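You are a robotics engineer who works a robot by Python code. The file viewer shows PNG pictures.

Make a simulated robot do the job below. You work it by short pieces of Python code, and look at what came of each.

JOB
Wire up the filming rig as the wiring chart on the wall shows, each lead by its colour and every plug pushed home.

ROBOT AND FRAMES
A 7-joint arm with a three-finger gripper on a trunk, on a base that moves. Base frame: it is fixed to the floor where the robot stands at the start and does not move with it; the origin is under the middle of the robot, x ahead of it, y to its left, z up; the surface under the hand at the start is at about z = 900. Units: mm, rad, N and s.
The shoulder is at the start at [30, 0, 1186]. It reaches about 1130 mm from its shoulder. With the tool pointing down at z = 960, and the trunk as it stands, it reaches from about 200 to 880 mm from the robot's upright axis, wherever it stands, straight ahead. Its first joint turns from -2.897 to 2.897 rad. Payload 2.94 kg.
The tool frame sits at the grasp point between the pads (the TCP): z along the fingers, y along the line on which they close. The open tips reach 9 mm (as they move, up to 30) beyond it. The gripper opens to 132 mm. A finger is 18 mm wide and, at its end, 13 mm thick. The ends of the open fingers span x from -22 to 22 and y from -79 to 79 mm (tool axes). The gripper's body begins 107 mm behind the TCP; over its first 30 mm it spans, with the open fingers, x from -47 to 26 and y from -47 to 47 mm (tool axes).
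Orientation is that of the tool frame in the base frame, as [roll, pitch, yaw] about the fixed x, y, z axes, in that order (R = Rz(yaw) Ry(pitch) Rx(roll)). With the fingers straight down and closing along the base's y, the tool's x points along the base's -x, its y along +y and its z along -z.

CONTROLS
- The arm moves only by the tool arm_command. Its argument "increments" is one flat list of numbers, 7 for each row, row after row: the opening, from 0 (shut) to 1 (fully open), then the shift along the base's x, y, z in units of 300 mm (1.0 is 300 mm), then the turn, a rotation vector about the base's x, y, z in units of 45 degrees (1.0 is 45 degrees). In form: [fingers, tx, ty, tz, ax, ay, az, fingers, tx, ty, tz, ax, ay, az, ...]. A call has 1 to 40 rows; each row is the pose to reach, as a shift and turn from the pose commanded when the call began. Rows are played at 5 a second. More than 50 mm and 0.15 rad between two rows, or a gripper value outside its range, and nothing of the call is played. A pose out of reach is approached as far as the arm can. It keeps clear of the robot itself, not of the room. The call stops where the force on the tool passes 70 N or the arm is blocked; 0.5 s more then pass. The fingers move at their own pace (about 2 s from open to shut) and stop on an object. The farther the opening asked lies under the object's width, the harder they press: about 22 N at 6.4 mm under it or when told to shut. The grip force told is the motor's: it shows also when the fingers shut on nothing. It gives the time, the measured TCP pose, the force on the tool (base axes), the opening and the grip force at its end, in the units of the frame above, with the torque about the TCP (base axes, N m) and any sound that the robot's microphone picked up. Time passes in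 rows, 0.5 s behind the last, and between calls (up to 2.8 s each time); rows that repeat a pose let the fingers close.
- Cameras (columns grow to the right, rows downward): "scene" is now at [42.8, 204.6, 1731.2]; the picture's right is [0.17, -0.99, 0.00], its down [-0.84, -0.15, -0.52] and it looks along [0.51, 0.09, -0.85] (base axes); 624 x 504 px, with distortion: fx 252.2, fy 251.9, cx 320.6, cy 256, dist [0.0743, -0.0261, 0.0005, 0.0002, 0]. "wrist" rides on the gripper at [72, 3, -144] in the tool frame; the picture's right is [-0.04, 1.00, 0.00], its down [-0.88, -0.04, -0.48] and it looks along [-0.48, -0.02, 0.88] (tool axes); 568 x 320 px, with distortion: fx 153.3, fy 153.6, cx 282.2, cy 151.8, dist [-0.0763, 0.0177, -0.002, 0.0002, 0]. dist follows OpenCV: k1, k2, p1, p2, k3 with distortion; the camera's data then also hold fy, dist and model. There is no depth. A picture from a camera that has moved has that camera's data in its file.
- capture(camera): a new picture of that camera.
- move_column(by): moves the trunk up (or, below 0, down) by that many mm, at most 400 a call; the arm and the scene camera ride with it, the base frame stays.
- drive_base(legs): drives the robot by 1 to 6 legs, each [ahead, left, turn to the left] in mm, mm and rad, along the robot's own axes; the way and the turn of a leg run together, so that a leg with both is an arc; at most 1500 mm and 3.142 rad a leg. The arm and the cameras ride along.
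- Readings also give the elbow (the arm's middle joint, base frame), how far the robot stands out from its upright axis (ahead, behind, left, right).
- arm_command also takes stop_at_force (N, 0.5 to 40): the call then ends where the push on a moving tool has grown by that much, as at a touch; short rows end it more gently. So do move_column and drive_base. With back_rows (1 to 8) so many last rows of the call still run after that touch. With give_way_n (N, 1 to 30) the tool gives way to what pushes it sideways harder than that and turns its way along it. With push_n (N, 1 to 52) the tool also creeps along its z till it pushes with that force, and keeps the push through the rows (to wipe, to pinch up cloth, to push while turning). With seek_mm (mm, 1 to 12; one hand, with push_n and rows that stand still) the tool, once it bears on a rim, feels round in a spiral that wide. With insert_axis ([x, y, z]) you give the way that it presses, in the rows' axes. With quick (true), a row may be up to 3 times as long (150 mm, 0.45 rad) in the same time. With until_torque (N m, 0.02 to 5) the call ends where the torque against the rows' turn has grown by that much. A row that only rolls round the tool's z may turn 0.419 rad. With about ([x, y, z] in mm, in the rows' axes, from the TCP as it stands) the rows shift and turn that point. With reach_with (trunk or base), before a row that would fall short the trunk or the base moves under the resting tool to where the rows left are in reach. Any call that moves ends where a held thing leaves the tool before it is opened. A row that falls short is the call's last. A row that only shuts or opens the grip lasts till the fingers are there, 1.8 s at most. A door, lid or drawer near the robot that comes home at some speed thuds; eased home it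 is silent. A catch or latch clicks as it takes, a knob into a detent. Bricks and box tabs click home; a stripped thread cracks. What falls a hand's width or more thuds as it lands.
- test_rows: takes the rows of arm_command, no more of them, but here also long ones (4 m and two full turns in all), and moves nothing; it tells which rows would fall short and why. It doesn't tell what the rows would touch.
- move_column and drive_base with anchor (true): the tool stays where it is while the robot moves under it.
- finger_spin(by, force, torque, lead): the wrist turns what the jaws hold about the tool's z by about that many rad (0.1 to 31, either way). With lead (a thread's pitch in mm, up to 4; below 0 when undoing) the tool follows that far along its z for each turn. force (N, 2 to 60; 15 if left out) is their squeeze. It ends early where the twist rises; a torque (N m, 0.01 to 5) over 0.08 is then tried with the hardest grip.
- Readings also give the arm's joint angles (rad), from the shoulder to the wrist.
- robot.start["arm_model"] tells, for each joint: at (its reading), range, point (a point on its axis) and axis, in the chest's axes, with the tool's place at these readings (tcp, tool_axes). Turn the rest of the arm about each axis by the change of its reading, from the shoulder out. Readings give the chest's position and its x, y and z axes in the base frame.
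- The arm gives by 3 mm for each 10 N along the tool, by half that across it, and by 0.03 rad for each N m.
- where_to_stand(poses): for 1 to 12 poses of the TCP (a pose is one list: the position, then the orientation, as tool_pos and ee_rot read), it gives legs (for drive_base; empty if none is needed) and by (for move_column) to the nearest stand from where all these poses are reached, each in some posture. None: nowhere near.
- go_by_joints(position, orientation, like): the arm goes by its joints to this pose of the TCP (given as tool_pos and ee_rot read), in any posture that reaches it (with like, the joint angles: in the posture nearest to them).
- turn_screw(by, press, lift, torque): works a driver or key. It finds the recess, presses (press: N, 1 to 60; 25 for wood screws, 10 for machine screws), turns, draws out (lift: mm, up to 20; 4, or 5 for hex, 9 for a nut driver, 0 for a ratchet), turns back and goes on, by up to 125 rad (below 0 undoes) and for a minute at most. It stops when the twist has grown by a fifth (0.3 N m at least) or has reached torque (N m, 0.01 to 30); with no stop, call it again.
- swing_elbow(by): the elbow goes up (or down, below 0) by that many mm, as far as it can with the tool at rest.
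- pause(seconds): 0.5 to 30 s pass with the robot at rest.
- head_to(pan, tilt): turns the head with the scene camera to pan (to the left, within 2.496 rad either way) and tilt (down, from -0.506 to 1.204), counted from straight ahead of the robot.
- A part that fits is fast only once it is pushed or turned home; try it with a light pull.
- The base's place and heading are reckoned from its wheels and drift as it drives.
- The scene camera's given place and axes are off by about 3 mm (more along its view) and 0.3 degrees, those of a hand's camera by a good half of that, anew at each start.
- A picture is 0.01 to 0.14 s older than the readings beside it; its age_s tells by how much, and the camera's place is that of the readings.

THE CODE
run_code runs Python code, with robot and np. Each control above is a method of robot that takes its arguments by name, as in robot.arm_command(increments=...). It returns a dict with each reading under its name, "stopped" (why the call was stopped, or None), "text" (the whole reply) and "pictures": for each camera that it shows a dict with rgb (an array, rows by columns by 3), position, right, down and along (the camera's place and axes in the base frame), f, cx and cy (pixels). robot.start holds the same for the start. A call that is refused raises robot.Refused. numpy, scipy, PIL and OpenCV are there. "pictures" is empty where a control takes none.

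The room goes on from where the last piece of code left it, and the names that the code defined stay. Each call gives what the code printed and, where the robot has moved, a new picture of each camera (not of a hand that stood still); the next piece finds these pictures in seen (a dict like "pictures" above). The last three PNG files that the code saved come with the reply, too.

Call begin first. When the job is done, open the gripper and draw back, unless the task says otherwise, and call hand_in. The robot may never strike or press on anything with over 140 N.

Request:
begin()

```text
The code runs in /workdir/runs/start0.
clock: 0.0
tool_pos: [487.4, 107.9, 1263.6]
ee_rot: [-3.14, -0.001, 3.142]
wrist_force: [-0.1, 0.5, 0.0]
ft_torque: [0.01, 0.01, -0.02]
opening: 132.1
finger_force: 0.2
joint angles: [-0.229, -0.061, 0.206, 1.747, 0.0, 1.248, 0.229]
elbow: [86.4, 11.8, 1624.9]
trunk travel left (down, up): [-250.0, 290.0]
robot x, y, heading: [0.8, 0.3, 0.0]
stands out: [539.0, 270.0, 288.0, 270.0]
chest position: [4.1, 2.7, 1185.3]
chest axes: [[1.0, 0.0, -0.0032], [0.0, 1.0, -0.0016], [0.0032, 0.0016, 1.0]]
head pan, tilt: [0.173, 1.019]
at 0 s; pictures: scene, wrist
```

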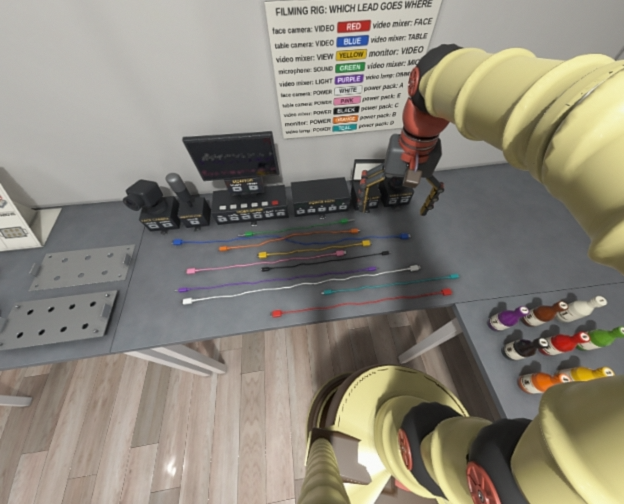

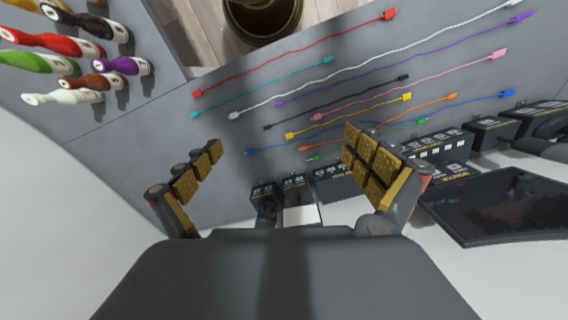

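```python
import numpy as np, cv2
from PIL import Image
print(robot.start.keys())
for k,v in robot.start.items():
    if k not in('pictures','text'): print(k, v)
for c,p in robot.start['pictures'].items():
    print(c,{k:(v if k!='rgb' else v.shape) for k,v in p.items()})
im=robot.start['pictures']['scene']['rgb']
Image.fromarray(im[0:150,250:460]).resize((1260,900),Image.LANCZOS).save('a.png')
Image.fromarray(im[120:340,110:480]).resize((1480,880),Image.LANCZOS).save('b.png')
```

```text
dict_keys(['stopped', 'text', 'clock', 'tool_pos', 'ee_rot', 'wrist_force', 'ft_torque', 'opening', 'finger_force', 'joint angles', 'elbow', 'trunk travel left (down, up)', 'robot x, y, heading', 'stands out', 'chest position', 'chest axes', 'head pan, tilt', 'pictures', 'arm_model'])
stopped None
clock 0.0
tool_pos [487.4, 107.9, 1263.6]
ee_rot [-3.14, -0.001, 3.142]
wrist_force [-0.1, 0.5, 0.0]
ft_torque [0.01, 0.01, -0.02]
opening 132.1
finger_force 0.2
joint angles [-0.229, -0.061, 0.206, 1.747, 0.0, 1.248, 0.229]
elbow [86.4, 11.8, 1624.9]
trunk travel left (down, up) [-250.0, 290.0]
robot x, y, heading [0.8, 0.3, 0.0]
stands out [539.0, 270.0, 288.0, 270.0]
chest position [4.1, 2.7, 1185.3]
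chest axes [[1.0, 0.0, -0.0032], [0.0, 1.0, -0.0016], [0.0032, 0.0016, 1.0]]
head pan, tilt [0.173, 1.019]
arm_model {'at': [-0.22881, -0.06126, 0.2056, 1.74673, 0.0, 1.24826, 0.22881], 'range': [[-2.86234, 2.86234], [-1.46608, 2.05949], [-0.45379, 1.65806], [0.03491, 2.56563], [-2.86234, 2.86234], [-2.00713, 2.00713], [-3.00197, 3.00197]], 'point': [[26.8, -1.6, -176.8], [26.3, -1.9, 1.2], [12.2, -5.3, 224.3], [82.9, 10.9, 439.8], [217.8, 42.4, 438.2], [477.5, 102.9, 350.7], [477.9, 103.1, 280.7]], 'axis': [[0.0032, 0.0016, -1.0], [-0.2268, 0.9739, 0.0008], [-0.2268, 0.9739, 0.0008], [-0.2268, 0.9739, 0.0008], [0.9254, 0.2157, -0.3116], [-0.2268, 0.9739, 0.0008], [0.0053, 0.0021, -1.0]], 'slides': [False, False, False, False, False, False, False], 'tcp': [479.0, 103.5, 82.7], 'tool_axes': [[-1.0, 0.0, -0.0053], [0.0, 1.0, 0.0021], [0.0053, 0.0021, -1.0]]}
scene {'position': array([  42.8,  204.6, 1731.2]), 'right': array([ 0.172 , -0.9851,  0.001 ]), 'down': array([-0.8408, -0.1473, -0.521 ]), 'along': array([ 0.5133,  0.0887, -0.8536]), 'f': 252.2, 'cx': 320.6, 'cy': 256.0, 'fy': 251.9, 'dist': array([ 0.0743, -0.0261,  0.0005,  0.0002,  0.    ]), 'model': 'radial', 'age_s': 0.028, 'rgb': (504, 624, 3)}
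wrist {'position': array([ 415.6,  110.2, 1408.3]), 'right': array([ 0.0432,  0.9991, -0.001 ]), 'down': array([ 0.8796, -0.0374,  0.4744]), 'along': array([ 0.4739, -0.0213, -0.8804]), 'f': 153.3, 'cx': 282.2, 'cy': 151.8, 'fy': 153.6, 'dist': array([-0.0763,  0.0177, -0.002 ,  0.0002,  0.    ]), 'model': 'radial', 'age_s': 0.026, 'rgb': (320, 568, 3)}
at 0 s; pictures: a.png, b.png
```

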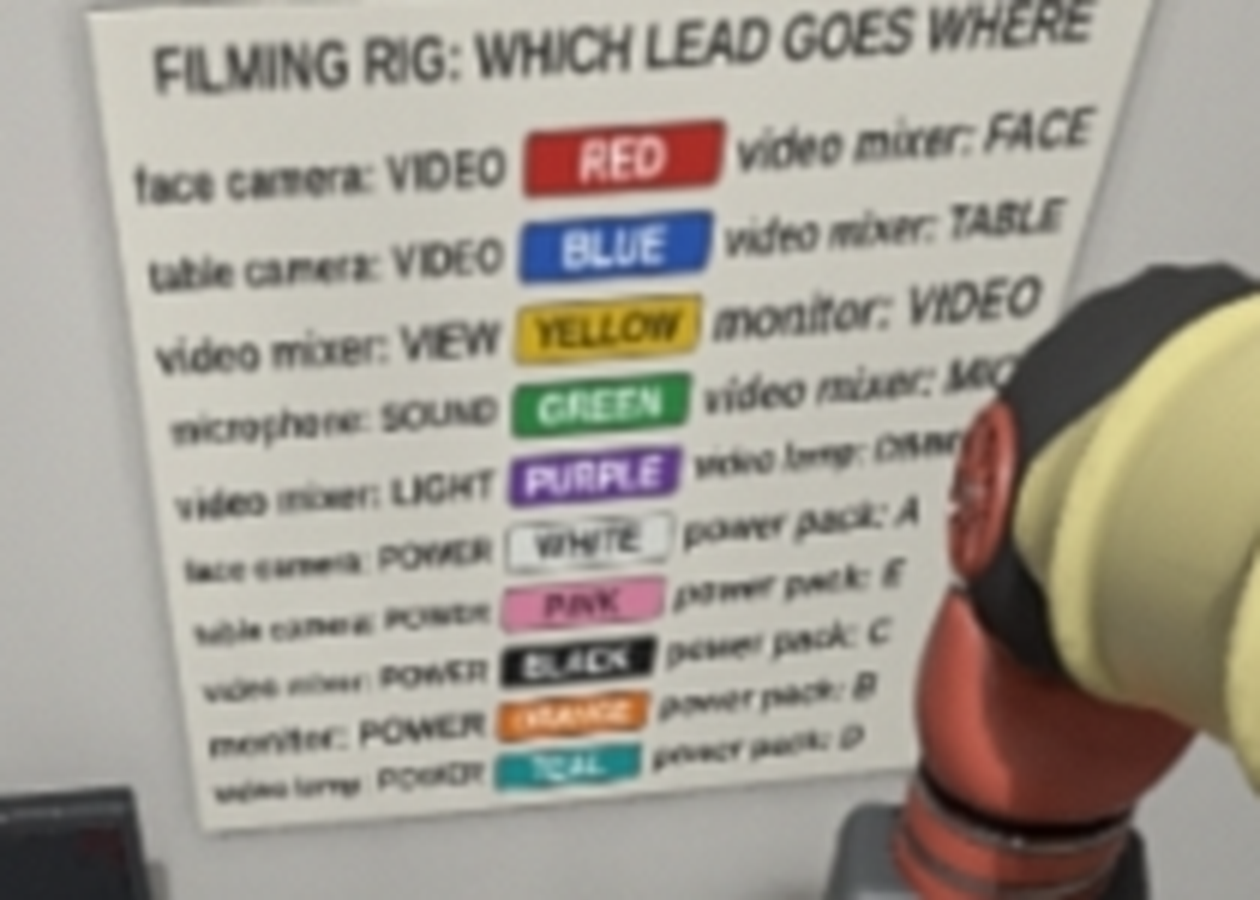

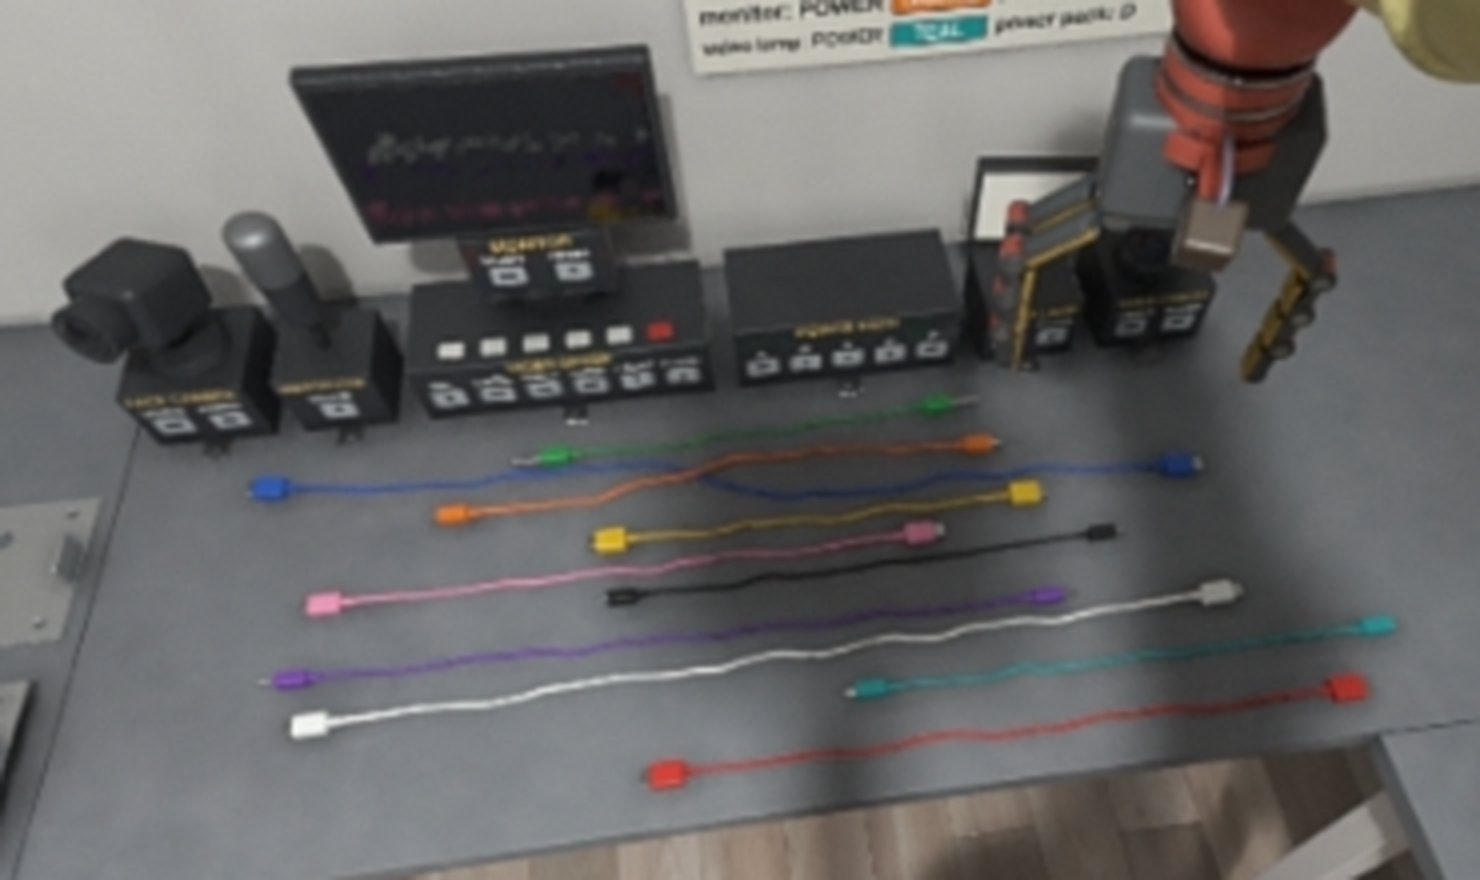

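```python
lib = r'''
import numpy as np, cv2, time
from PIL import Image, ImageDraw
from scipy.spatial.transform import Rotation as Rot
def K_(p): return np.array([[p['f'],0,p['cx']],[0,p.get('fy',p['f']),p['cy']],[0,0,1.]])
def Rc(p):
    M=np.array([p['right'],p['down'],p['along']],float).T
    u,s,vt=np.linalg.svd(M); return u@vt
def ray(p,uv):
    uv=np.asarray(uv,float).reshape(-1,1,2)
    n=cv2.undistortPointsIter(uv,K_(p),np.asarray(p['dist'],float),None,None,(3,60,1e-10)).reshape(-1,2)
    d=np.c_[n,np.ones(len(n))]@Rc(p).T
    return d/np.linalg.norm(d,axis=1)[:,None]
def onplane(p,uv,val=900,ax=2):
    d=ray(p,uv); o=np.asarray(p['position'],float)
    t=(val-o[ax])/d[:,ax]
    r=o+d*t[:,None]
    return r[0] if np.ndim(uv)==1 else r
def proj(p,X):
    X=np.asarray(X,float); one=X.ndim==1
    c=(X.reshape(-1,3)-p['position'])@Rc(p)
    x=c[:,0]/c[:,2]; y=c[:,1]/c[:,2]; k1,k2,p1,p2,k3=p['dist']
    r2=x*x+y*y; f=1+k1*r2+k2*r2**2+k3*r2**3
    xd=x*f+2*p1*x*y+p2*(r2+2*x*x); yd=y*f+p1*(r2+2*y*y)+2*p2*x*y
    r=np.c_[xd*p['f']+p['cx'],yd*p.get('fy',p['f'])+p['cy']]
    r[c[:,2]<=0]=-1e4
    return r[0] if one else r
def tri(obs):
    A=np.zeros((3,3));b=np.zeros(3)
    for p,uv in obs:
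        d=ray(p,uv)[0]; M=np.eye(3)-np.outer(d,d); A+=M; b+=M@p['position']
    X=np.linalg.solve(A,b)
    return X,[np.round(proj(p,X)-uv,1) for p,uv in obs]
def crop(p,box=None,s=4,name='a.png',gain=1.0,grid=True,pts=None):
    im=p['rgb'] if isinstance(p,dict) else p
    if box is None: box=(0,0,im.shape[1],im.shape[0])
    x0,y0,x1,y1=[int(v) for v in box]
    x0=max(x0,0);y0=max(y0,0);x1=min(x1,im.shape[1]);y1=min(y1,im.shape[0])
    c=im[y0:y1,x0:x1]
    if gain!=1: c=(255*(c/255.)**(1/gain)).astype(np.uint8)
    I=Image.fromarray(c).resize((int((x1-x0)*s),int((y1-y0)*s)),Image.BICUBIC)
    d=ImageDraw.Draw(I)
    if grid:
        st=10 if s>=5 else 20 if s>=3 else 50
        for x in range((x0+st-1)//st*st,x1,st):
            X=(x-x0+.5)*s; d.line([X,0,X,8],fill=(255,255,0)); d.text((X+2,8),str(x),fill=(255,255,0))
        for y in range((y0+st-1)//st*st,y1,st):
            Y=(y-y0+.5)*s; d.line([0,Y,8,Y],fill=(255,255,0)); d.text((10,Y-5),str(y),fill=(255,255,0))
    if pts is not None:
        for u,v in np.asarray(pts).reshape(-1,2):
            X=(u-x0+.5)*s;Y=(v-y0+.5)*s
            d.line([X-4,Y,X+4,Y],fill=(0,255,0));d.line([X,Y-4,X,Y+4],fill=(0,255,0))
    if name: I.save(name)
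    return I
def warp(p,O,U,V,ur,vr,s=2,gain=1.0):
    us=np.arange(ur[0],ur[1],(1 if ur[1]>ur[0] else -1)/s); vs=np.arange(vr[0],vr[1],(1 if vr[1]>vr[0] else -1)/s)
    uu,vv=np.meshgrid(us,vs)
    X=np.asarray(O,float)+uu[...,None]*np.asarray(U,float)+vv[...,None]*np.asarray(V,float)
    q=proj(p,X.reshape(-1,3)).reshape(uu.shape+(2,)).astype(np.float32)
    c=cv2.remap(p['rgb'],q[...,0],q[...,1],cv2.INTER_CUBIC)
    if gain!=1: c=(255*(c/255.)**(1/gain)).astype(np.uint8)
    return c
def ticks(c,ur,vr,s,st=None,name=None,lines=False):
    I=Image.fromarray(c); d=ImageDraw.Draw(I)
    if st is None: st=5 if s>=10 else 10 if s>=4 else 20 if s>=2 else 50
    for u in range(int(np.ceil(min(ur)/st))*st,int(max(ur))+1,st):
        X=abs(u-ur[0])*s; d.line([X,0,X,I.height if lines else 8],fill=(255,255,0)); d.text((X+2,8),str(u),fill=(255,255,0))
    for v in range(int(np.ceil(min(vr)/st))*st,int(max(vr))+1,st):
        Y=abs(v-vr[0])*s; d.line([0,Y,I.width if lines else 8,Y],fill=(255,255,0)); d.text((10,Y-5),str(v),fill=(255,255,0))
    if name: I.save(name)
    return I
def top(p,yr,xr,z=900,s=2,name='a.png',gain=1.0):
    c=warp(p,[0,0,z],[0,1,0],[1,0,0],yr,xr,s,gain); return ticks(c,yr,xr,s,name=name)
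def front(p,x,yr,zr,s=6,name='a.png',gain=1.0):
    c=warp(p,[x,0,0],[0,1,0],[0,0,1],yr,zr,s,gain); return ticks(c,yr,zr,s,name=name)
def stack(ims,name,horiz=False):
    if horiz:
        I=Image.new('RGB',(sum(i.width for i in ims),max(i.height for i in ims)));x=0
        for i in ims: I.paste(i,(x,0)); x+=i.width
    else:
        I=Image.new('RGB',(max(i.width for i in ims),sum(i.height for i in ims)));y=0
        for i in ims: I.paste(i,(0,y)); y+=i.height
    if name: I.save(name)
    return I
'''
open('lib.py','w').write(lib); exec(lib)
S0=robot.start['pictures']['scene']; W0=robot.start['pictures']['wrist']
top(S0,(900,-300),(800,250),900,1.3,'a.png')
top(W0,(900,-300),(800,250),900,1.3,'b.png')
crop(W0,None,2.7,'c.png')
```

```text
at 0 s; pictures: a.png, b.png, c.png
```

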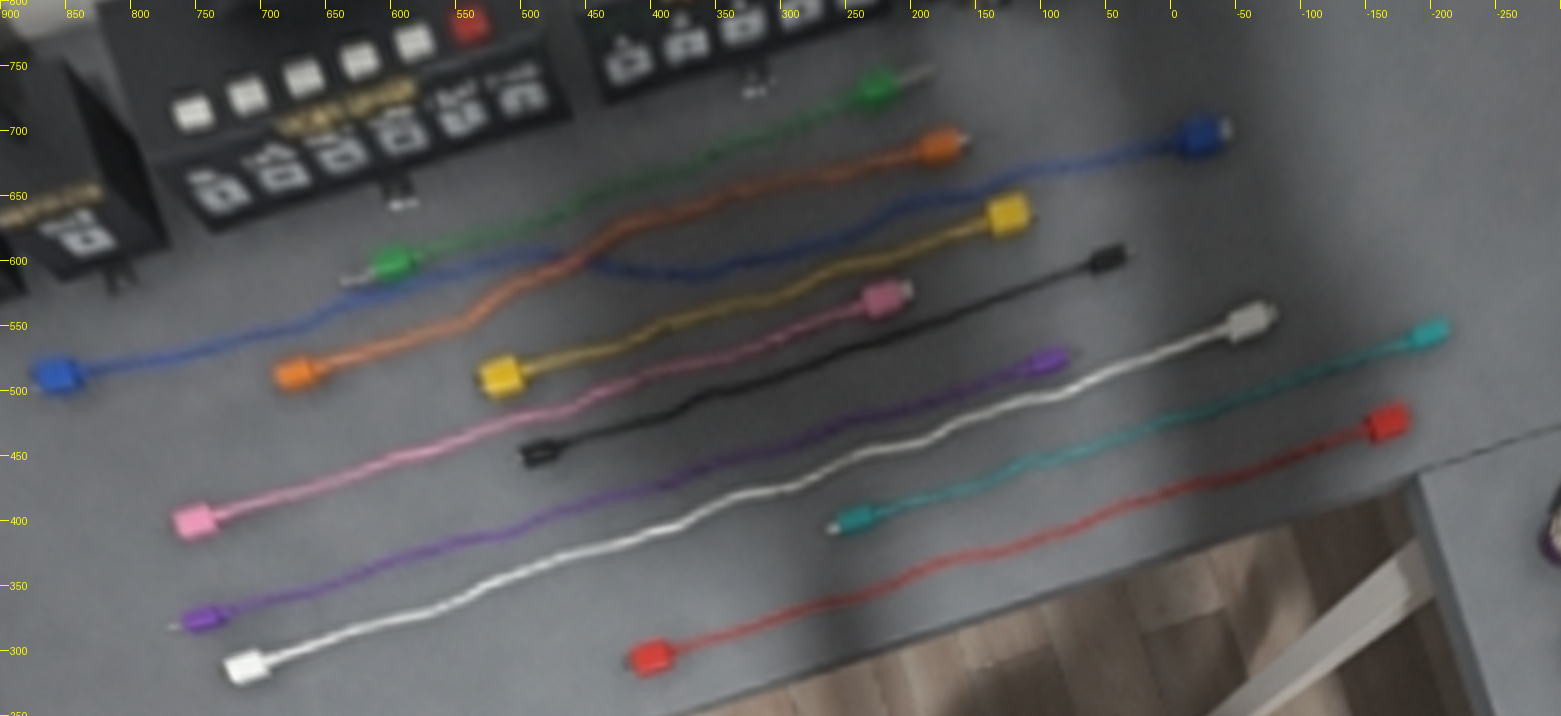

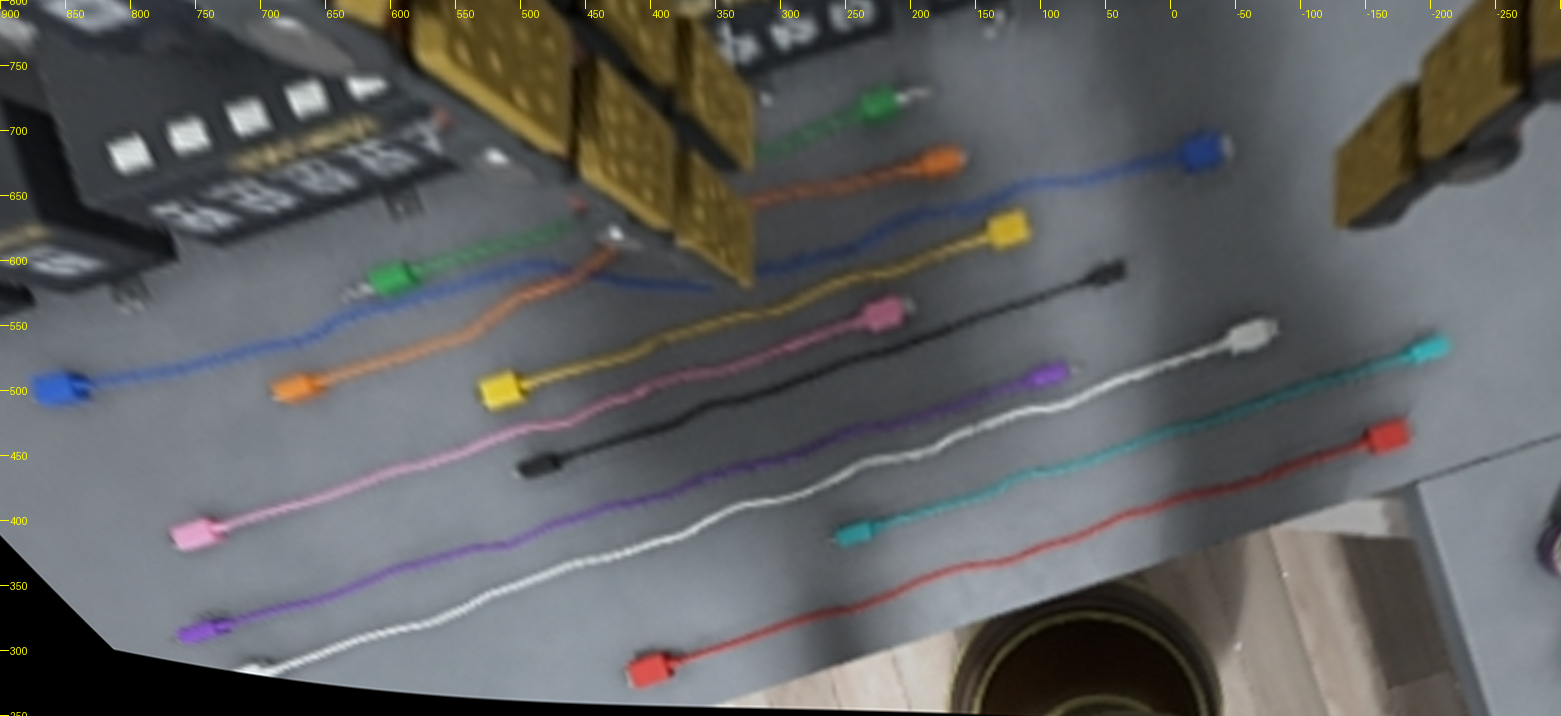

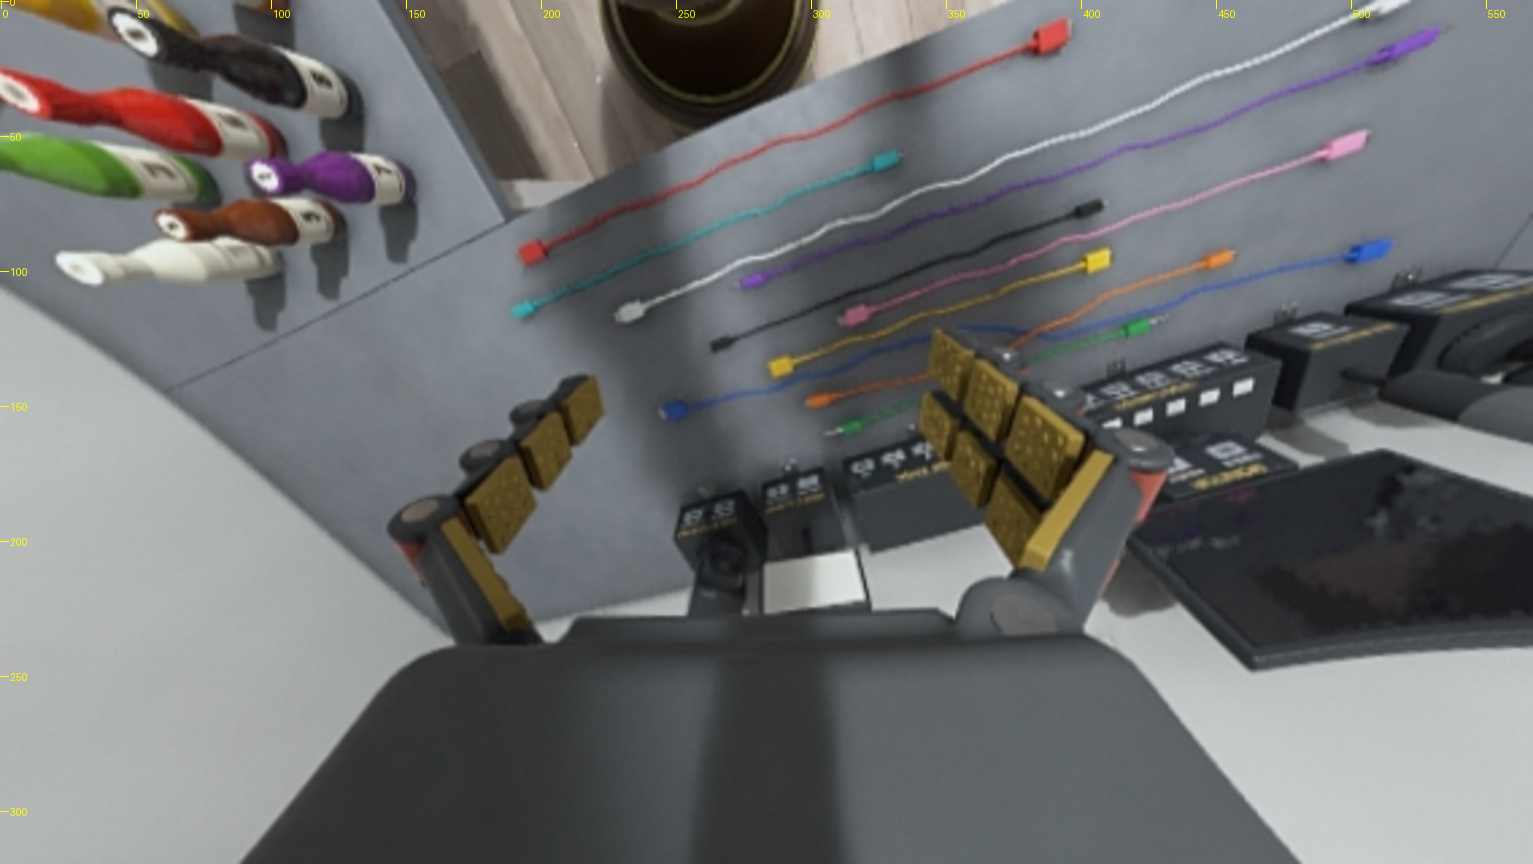

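```python
e=onplane(S0,[[0,370],[125,352],[300,329],[452,305]],900);print(e)
print('legs',onplane(S0,[[222,372],[402,360],[28,402]],0))
th=np.arctan2(e[2,0]-e[1,0],e[1,1]-e[2,1]);print(th, np.arctan2(e[3,0]-e[0,0],e[0,1]-e[3,1]))
r=robot.drive_base(legs=[[-24,271,0],[0,0,0.31]])
print(r['text'])
r=robot.head_to(pan=-0.1,tilt=0.85); print(r['text'])
```

```text
[[-2.18904580e-01  1.14218843e+03  9.00000000e+02]
 [ 1.03881858e+02  8.17099778e+02  9.00000000e+02]
 [ 2.55961704e+02  3.09186128e+02  9.00000000e+02]
 [ 4.27671101e+02 -1.81517125e+02  9.00000000e+02]]
legs [[ 1.52994799e+02  8.39226174e+02  0.00000000e+00]
 [ 4.12123151e+02 -2.55906683e+02  0.00000000e+00]
 [-1.67351519e+02  1.86375796e+03  2.27373675e-13]]
0.29092521529942506 0.31264976646624326
clock: 3.3
tool_pos: [404.4, 522.0, 1262.7]
ee_rot: [3.142, -0.001, -2.831]
wrist_force: [-0.3, -0.3, -0.3]
ft_torque: [0.0, 0.03, -0.01]
opening: 132.1
finger_force: 0.0
joint angles: [-0.229, -0.059, 0.206, 1.745, -0.002, 1.25, 0.23]
elbow: [51.0, 310.3, 1623.9]
trunk travel left (down, up): [-250.0, 290.0]
robot x, y, heading: [-25.9, 270.9, 0.31]
stands out: [539.0, 278.0, 288.0, 270.0]
chest position: [-23.0, 273.9, 1184.4]
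chest axes: [[0.952, 0.3062, -0.0034], [-0.3062, 0.952, -0.0014], [0.0028, 0.0023, 1.0]]
head pan, tilt: [0.173, 1.019]
clock: 4.5
tool_pos: [403.9, 522.1, 1262.8]
ee_rot: [3.142, -0.001, -2.831]
wrist_force: [0.1, -0.4, -0.1]
ft_torque: [-0.02, -0.02, 0.01]
opening: 132.1
finger_force: 0.0
joint angles: [-0.23, -0.061, 0.206, 1.745, 0.0, 1.25, 0.23]
elbow: [51.0, 310.3, 1623.9]
trunk travel left (down, up): [-250.0, 290.0]
robot x, y, heading: [-25.9, 270.8, 0.31]
stands out: [539.0, 278.0, 275.0, 270.0]
chest position: [-23.4, 274.0, 1184.5]
chest axes: [[0.9522, 0.3054, -0.0032], [-0.3054, 0.9522, -0.0016], [0.0025, 0.0025, 1.0]]
head pan, tilt: [-0.099, 0.85]
at 4 s; pictures: scene, wrist
```

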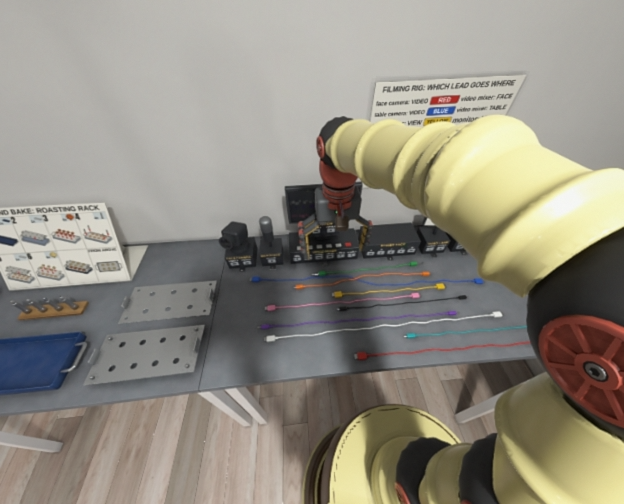

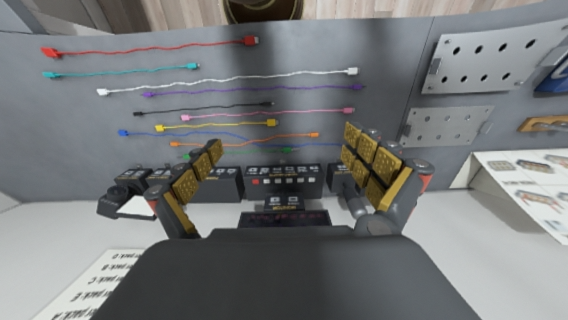

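```python
lib2=r'''
TH=0.31
RT=Rot.from_euler('z',TH).as_matrix()   # table->base
R0=np.diag([-1.,1,-1])
D=np.pi/180
class St: pass
try: S
except NameError:
    S=St(); S.op=1.0; S.log=[]; S.pics={}
def Rt(yaw=0,tilt=0,roll=0):
    return Rot.from_euler('z',yaw*D).as_matrix()@Rot.from_euler('x',roll*D).as_matrix()@Rot.from_euler('y',-tilt*D).as_matrix()@R0
def ytr(R):
    a=Rot.from_matrix(R@R0.T).as_euler('ZXY')/D
    return np.round([a[0],-a[2],a[1]],2)
def cv(p):
    q=dict(p)
    for k in('position','right','down','along'): q[k]=RT.T@np.asarray(p[k],float)
    return q
def upd(r):
    S.r=r
    if 'tool_pos' in r:
        S.p=RT.T@np.array(r['tool_pos'],float); S.R=RT.T@Rot.from_euler('xyz',r['ee_rot']).as_matrix()
        S.F=RT.T@np.array(r['wrist_force'],float); S.T=RT.T@np.array(r['ft_torque'],float)
    return r
def st(tag=''):
    r=S.r
    ex=[l for l in r['text'].split('\n') if not l.startswith(('clock','tool_pos','ee_rot','wrist_force','ft_torque','opening','finger_force','joint angles','elbow','trunk travel','robot x','stands out','chest','head pan'))]
    print(tag,'p',np.round(S.p,1),'ytr',ytr(S.R),'F',np.round(S.F,1),'T',np.round(S.T,2),'op',r['opening'],'gf',r['finger_force'],'|',' ; '.join(ex)[:400])
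def cap(cam='wrist',key=None):
    r=robot.capture(camera=cam); p=cv(r['pictures'][cam])
    if 'tool_pos' in r: upd(r)
    p['tp']=S.p.copy(); p['tR']=S.R.copy()
    if key: S.pics[key]=p
    return p
def mkrows(way,p0,R_0,step=40,astep=0.12):
    rows=[]; pc=p0; Rc_=R_0
    for (p,R,op) in way:
        p=np.asarray(p,float)
        rv=Rot.from_matrix(R@Rc_.T).as_rotvec()
        n=max(1,int(np.ceil(np.linalg.norm(p-pc)/step-1e-9)),int(np.ceil(np.linalg.norm(rv)/astep-1e-9)))
        for i in range(1,n+1):
            pi=pc+(p-pc)*i/n; Ri=Rot.from_rotvec(rv*i/n).as_matrix()@Rc_
            rows.append([float(op)]+list(RT@(pi-p0)/300)+list(RT@Rot.from_matrix(Ri@R_0.T).as_rotvec()/(45*D)))
        pc=p;Rc_=R
    return rows
def flat(rows): return [float(v) for r in rows for v in r]
def go(p=None,R=None,op=None,step=40,astep=0.12,hold=0,v=True,**kw):
    if op is not None: S.op=op
    p=S.p.copy() if p is None else np.asarray(p,float); R=S.R.copy() if R is None else R
    while True:
        rows=mkrows([(p,R,S.op)],S.p,S.R,step,astep)
        rows+= [rows[-1]]*hold
        r=upd(robot.arm_command(increments=flat(rows[:40]),**kw))
        if len(rows)-hold<=40 or r['stopped']: break
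    if v or r['stopped']: st('go')
    return r
def rel(d=(0,0,0),rv=(0,0,0),op=None,step=40,astep=0.12,hold=0,v=True,**kw):
    if op is not None: S.op=op
    d=np.asarray(d,float); rv=np.asarray(rv,float)*D
    n=max(1,int(np.ceil(np.linalg.norm(d)/step-1e-9)),int(np.ceil(np.linalg.norm(rv)/astep-1e-9)))
    rows=[[S.op]+list(RT@d*i/n/300)+list(RT@rv*i/n/(45*D)) for i in range(1,n+1)]
    rows+=[rows[-1]]*hold
    r=upd(robot.arm_command(increments=flat(rows),**kw))
    if v or r['stopped']: st('rel')
    return r
def grip(mm,v=True):
    return rel(op=min(1,max(0,mm/132.)),v=v)
def test(p,R):
    rows=mkrows([(p,R,S.op)],S.p,S.R,60,0.2)
    r=robot.test_rows(increments=flat(rows[:40])); return r['text']
def basep(): 
    x=S.r['robot x, y, heading']; return np.round(RT.T@np.array([x[0],x[1],0]),1)[:2],x[2]
def flip(p):
    q=dict(p); im=p['rgb']; H,W=im.shape[:2]
    q['rgb']=im[::-1,::-1].copy(); q['right']=-p['right']; q['down']=-p['down']; q['cx']=W-1-p['cx']; q['cy']=H-1-p['cy']
    d=np.array(p['dist'],float); d[2:4]*=-1; q['dist']=d
    return q
def W(key=None):
    p=flip(cap('wrist'))
    if key: S.pics[key]=p
    return p
'''
open('lib2.py','w').write(lib2); exec(lib2)
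upd(r); st(); print(basep())
S.pics['S0']=cv(S0); S.pics['W0']=cv(W0); S.pics['S1']=cv(seen['scene']); S.pics['W1']=cv(seen['wrist'])
top(S.pics['S0'],(850,-350),(1000,330),900,1.3,'a.png')
print(test([700,380,1020],Rt(0,35)))
```

```text
p [ 543.9  374.  1262.8] ytr [ 0.03 -0.06 -0.02] F [-0.  -0.4 -0.1] T [-0.03 -0.01  0.01] op 132.1 gf 0.0 | 
(array([ 57.9, 265.8]), 0.31)
every row is in reach
at 4 s; pictures: scene, wrist, a.png
```

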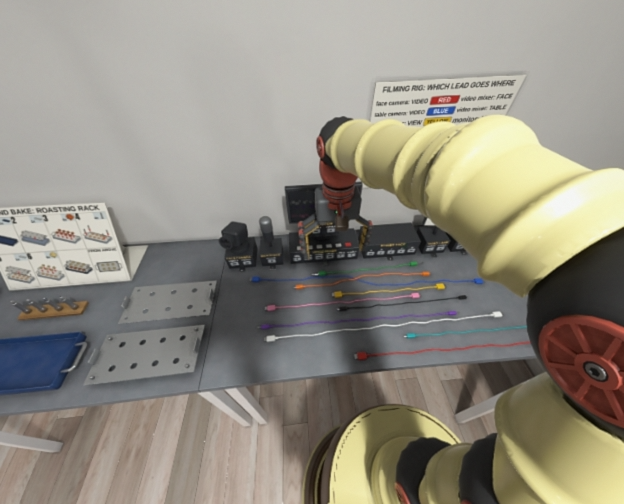

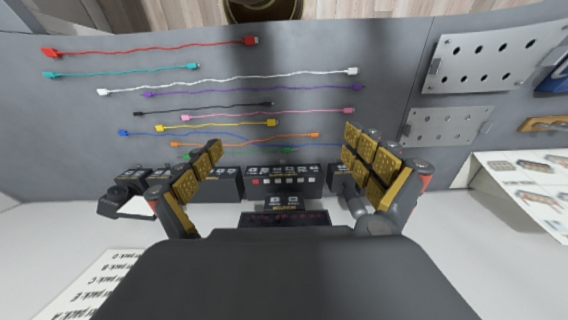

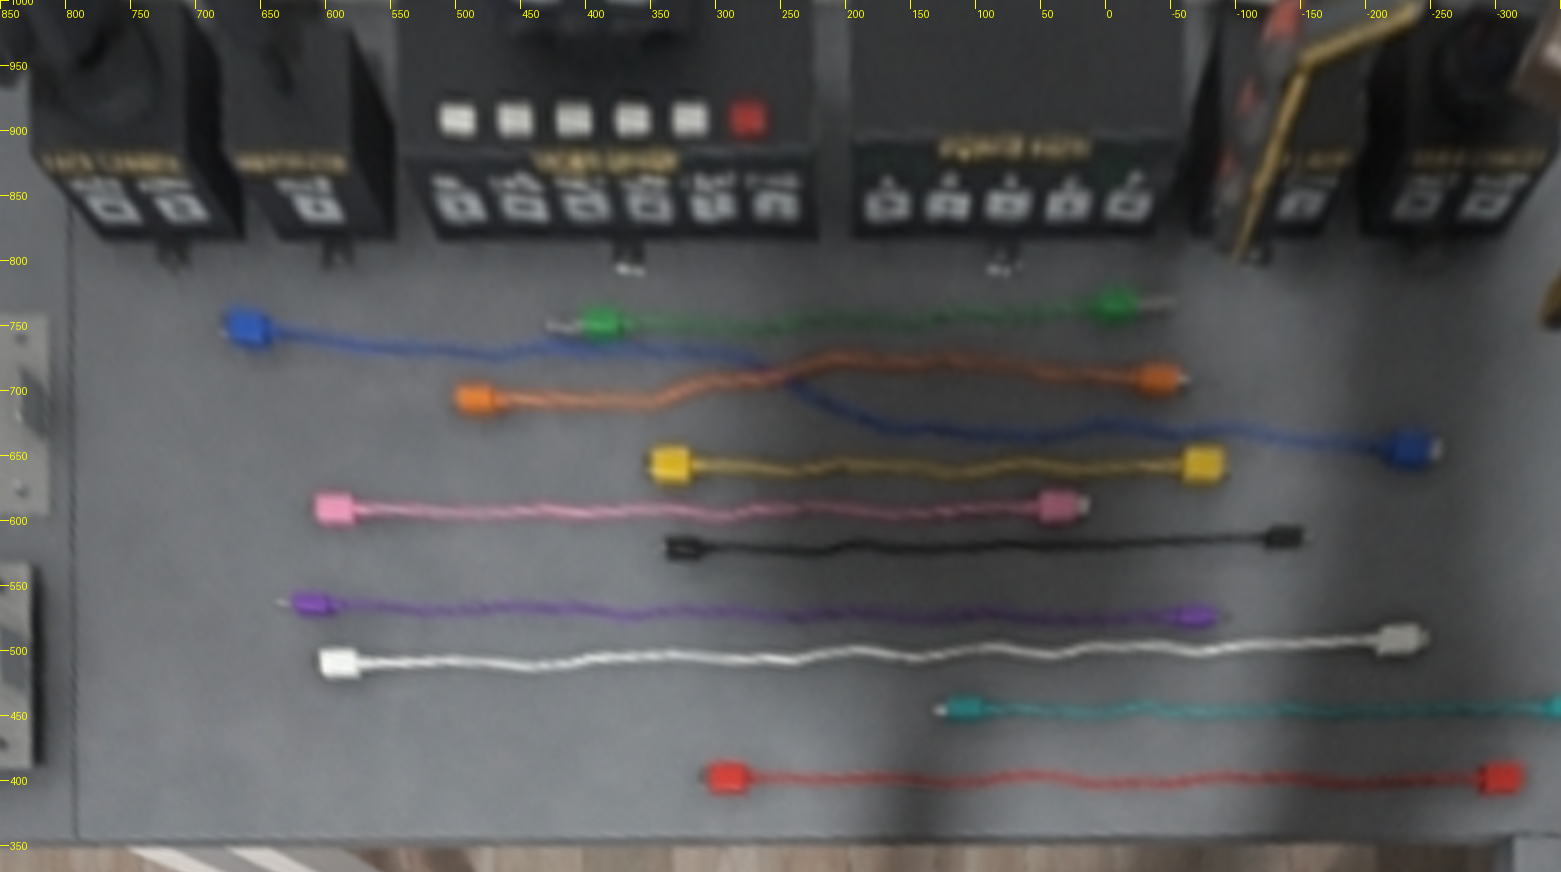

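```python
go([620,370,1120],Rt(0,45),step=35)
go([740,370,985],Rt(0,45),step=25)
p=W('m1'); crop(p,None,2.7,'a.png',gain=1.3)
front(p,810,(530,210),(980,890),4.5,'b.png',gain=1.3)
print(S.r['joint angles'],S.r['elbow'])
```

```text
go p [ 617.4  370.5 1122.2] ytr [-0.11 44.81 -0.43] F [ 0.4 -0.5  0.4] T [ 0.01 -0.01  0.01] op 132.1 gf 0.1 | joints allow a turn about the tool's z of: [2.269, -5.411]
go p [741.1 368.3 986.3] ytr [-0.15 44.81  0.39] F [-0.1 -0.4 -0.7] T [ 0.02 -0.07  0.  ] op 132.1 gf 0.2 | joints allow a turn about the tool's z of: [1.745, -5.934]
[-0.211, -0.356, 1.541, 1.155, -1.401, 0.147, 1.559] [127.9, 354.4, 1436.0]
at 9 s; pictures: scene, wrist, a.png, b.png
```

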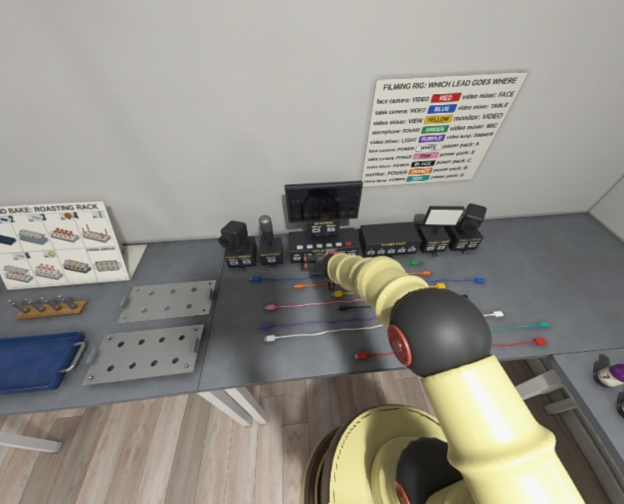

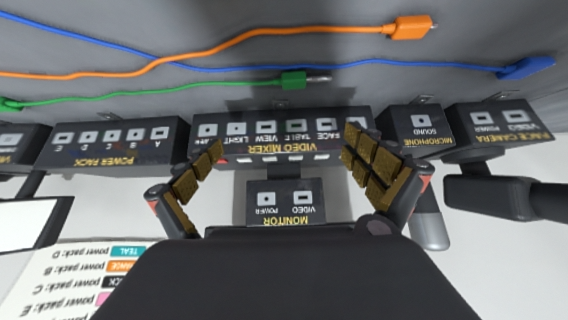

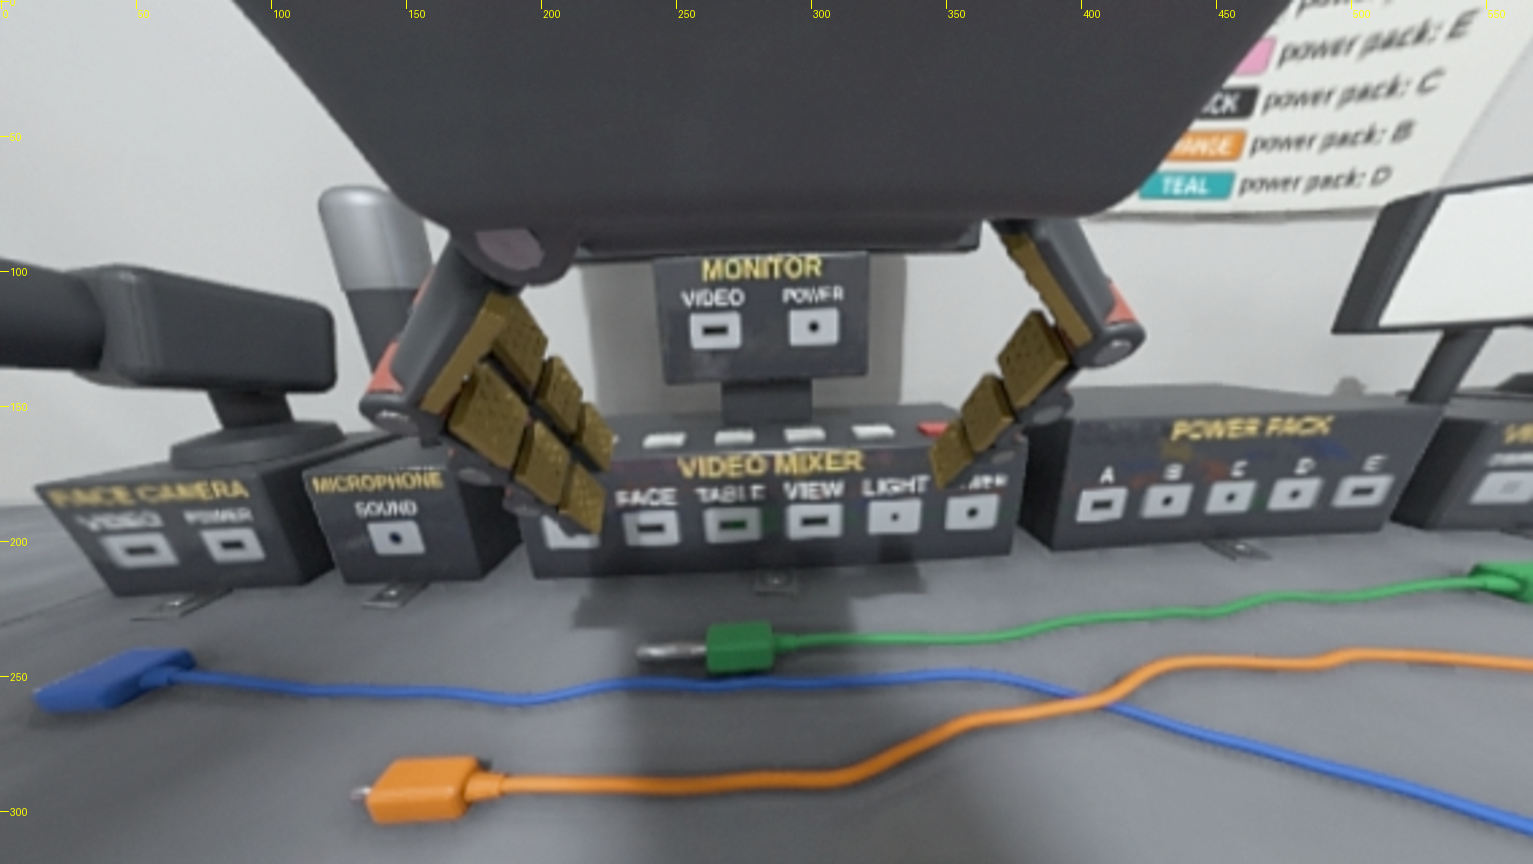

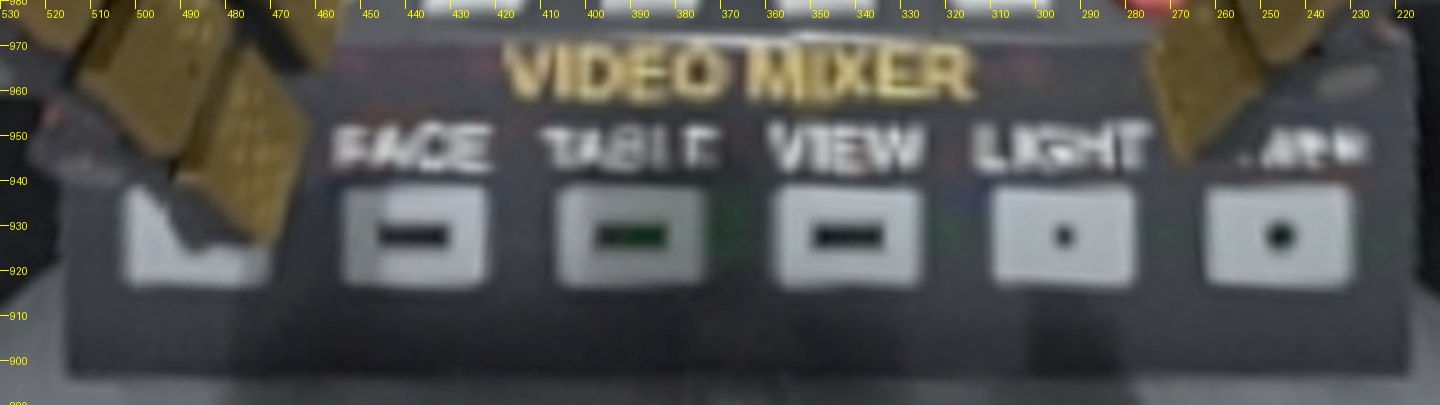

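```python
S.pics['S2']=cv(seen['scene'])
a=crop(S.pics['S2'],(210,170,370,290),6,None,gain=1.4)
b=crop(S.pics['S2'],(380,170,500,290),6,None,gain=1.4)
stack([a,b],'a.png',True)
a=crop(S.pics['S0'],(115,125,300,250),5,None,gain=1.4)
b=crop(S.pics['W1'],(80,130,400,240),4,None,gain=1.4)
stack([a,b],'b.png')
crop(S.pics['S2'],(355,65,535,195),7,'c.png',grid=False)
```

```text
at 9 s; pictures: a.png, b.png, c.png
```

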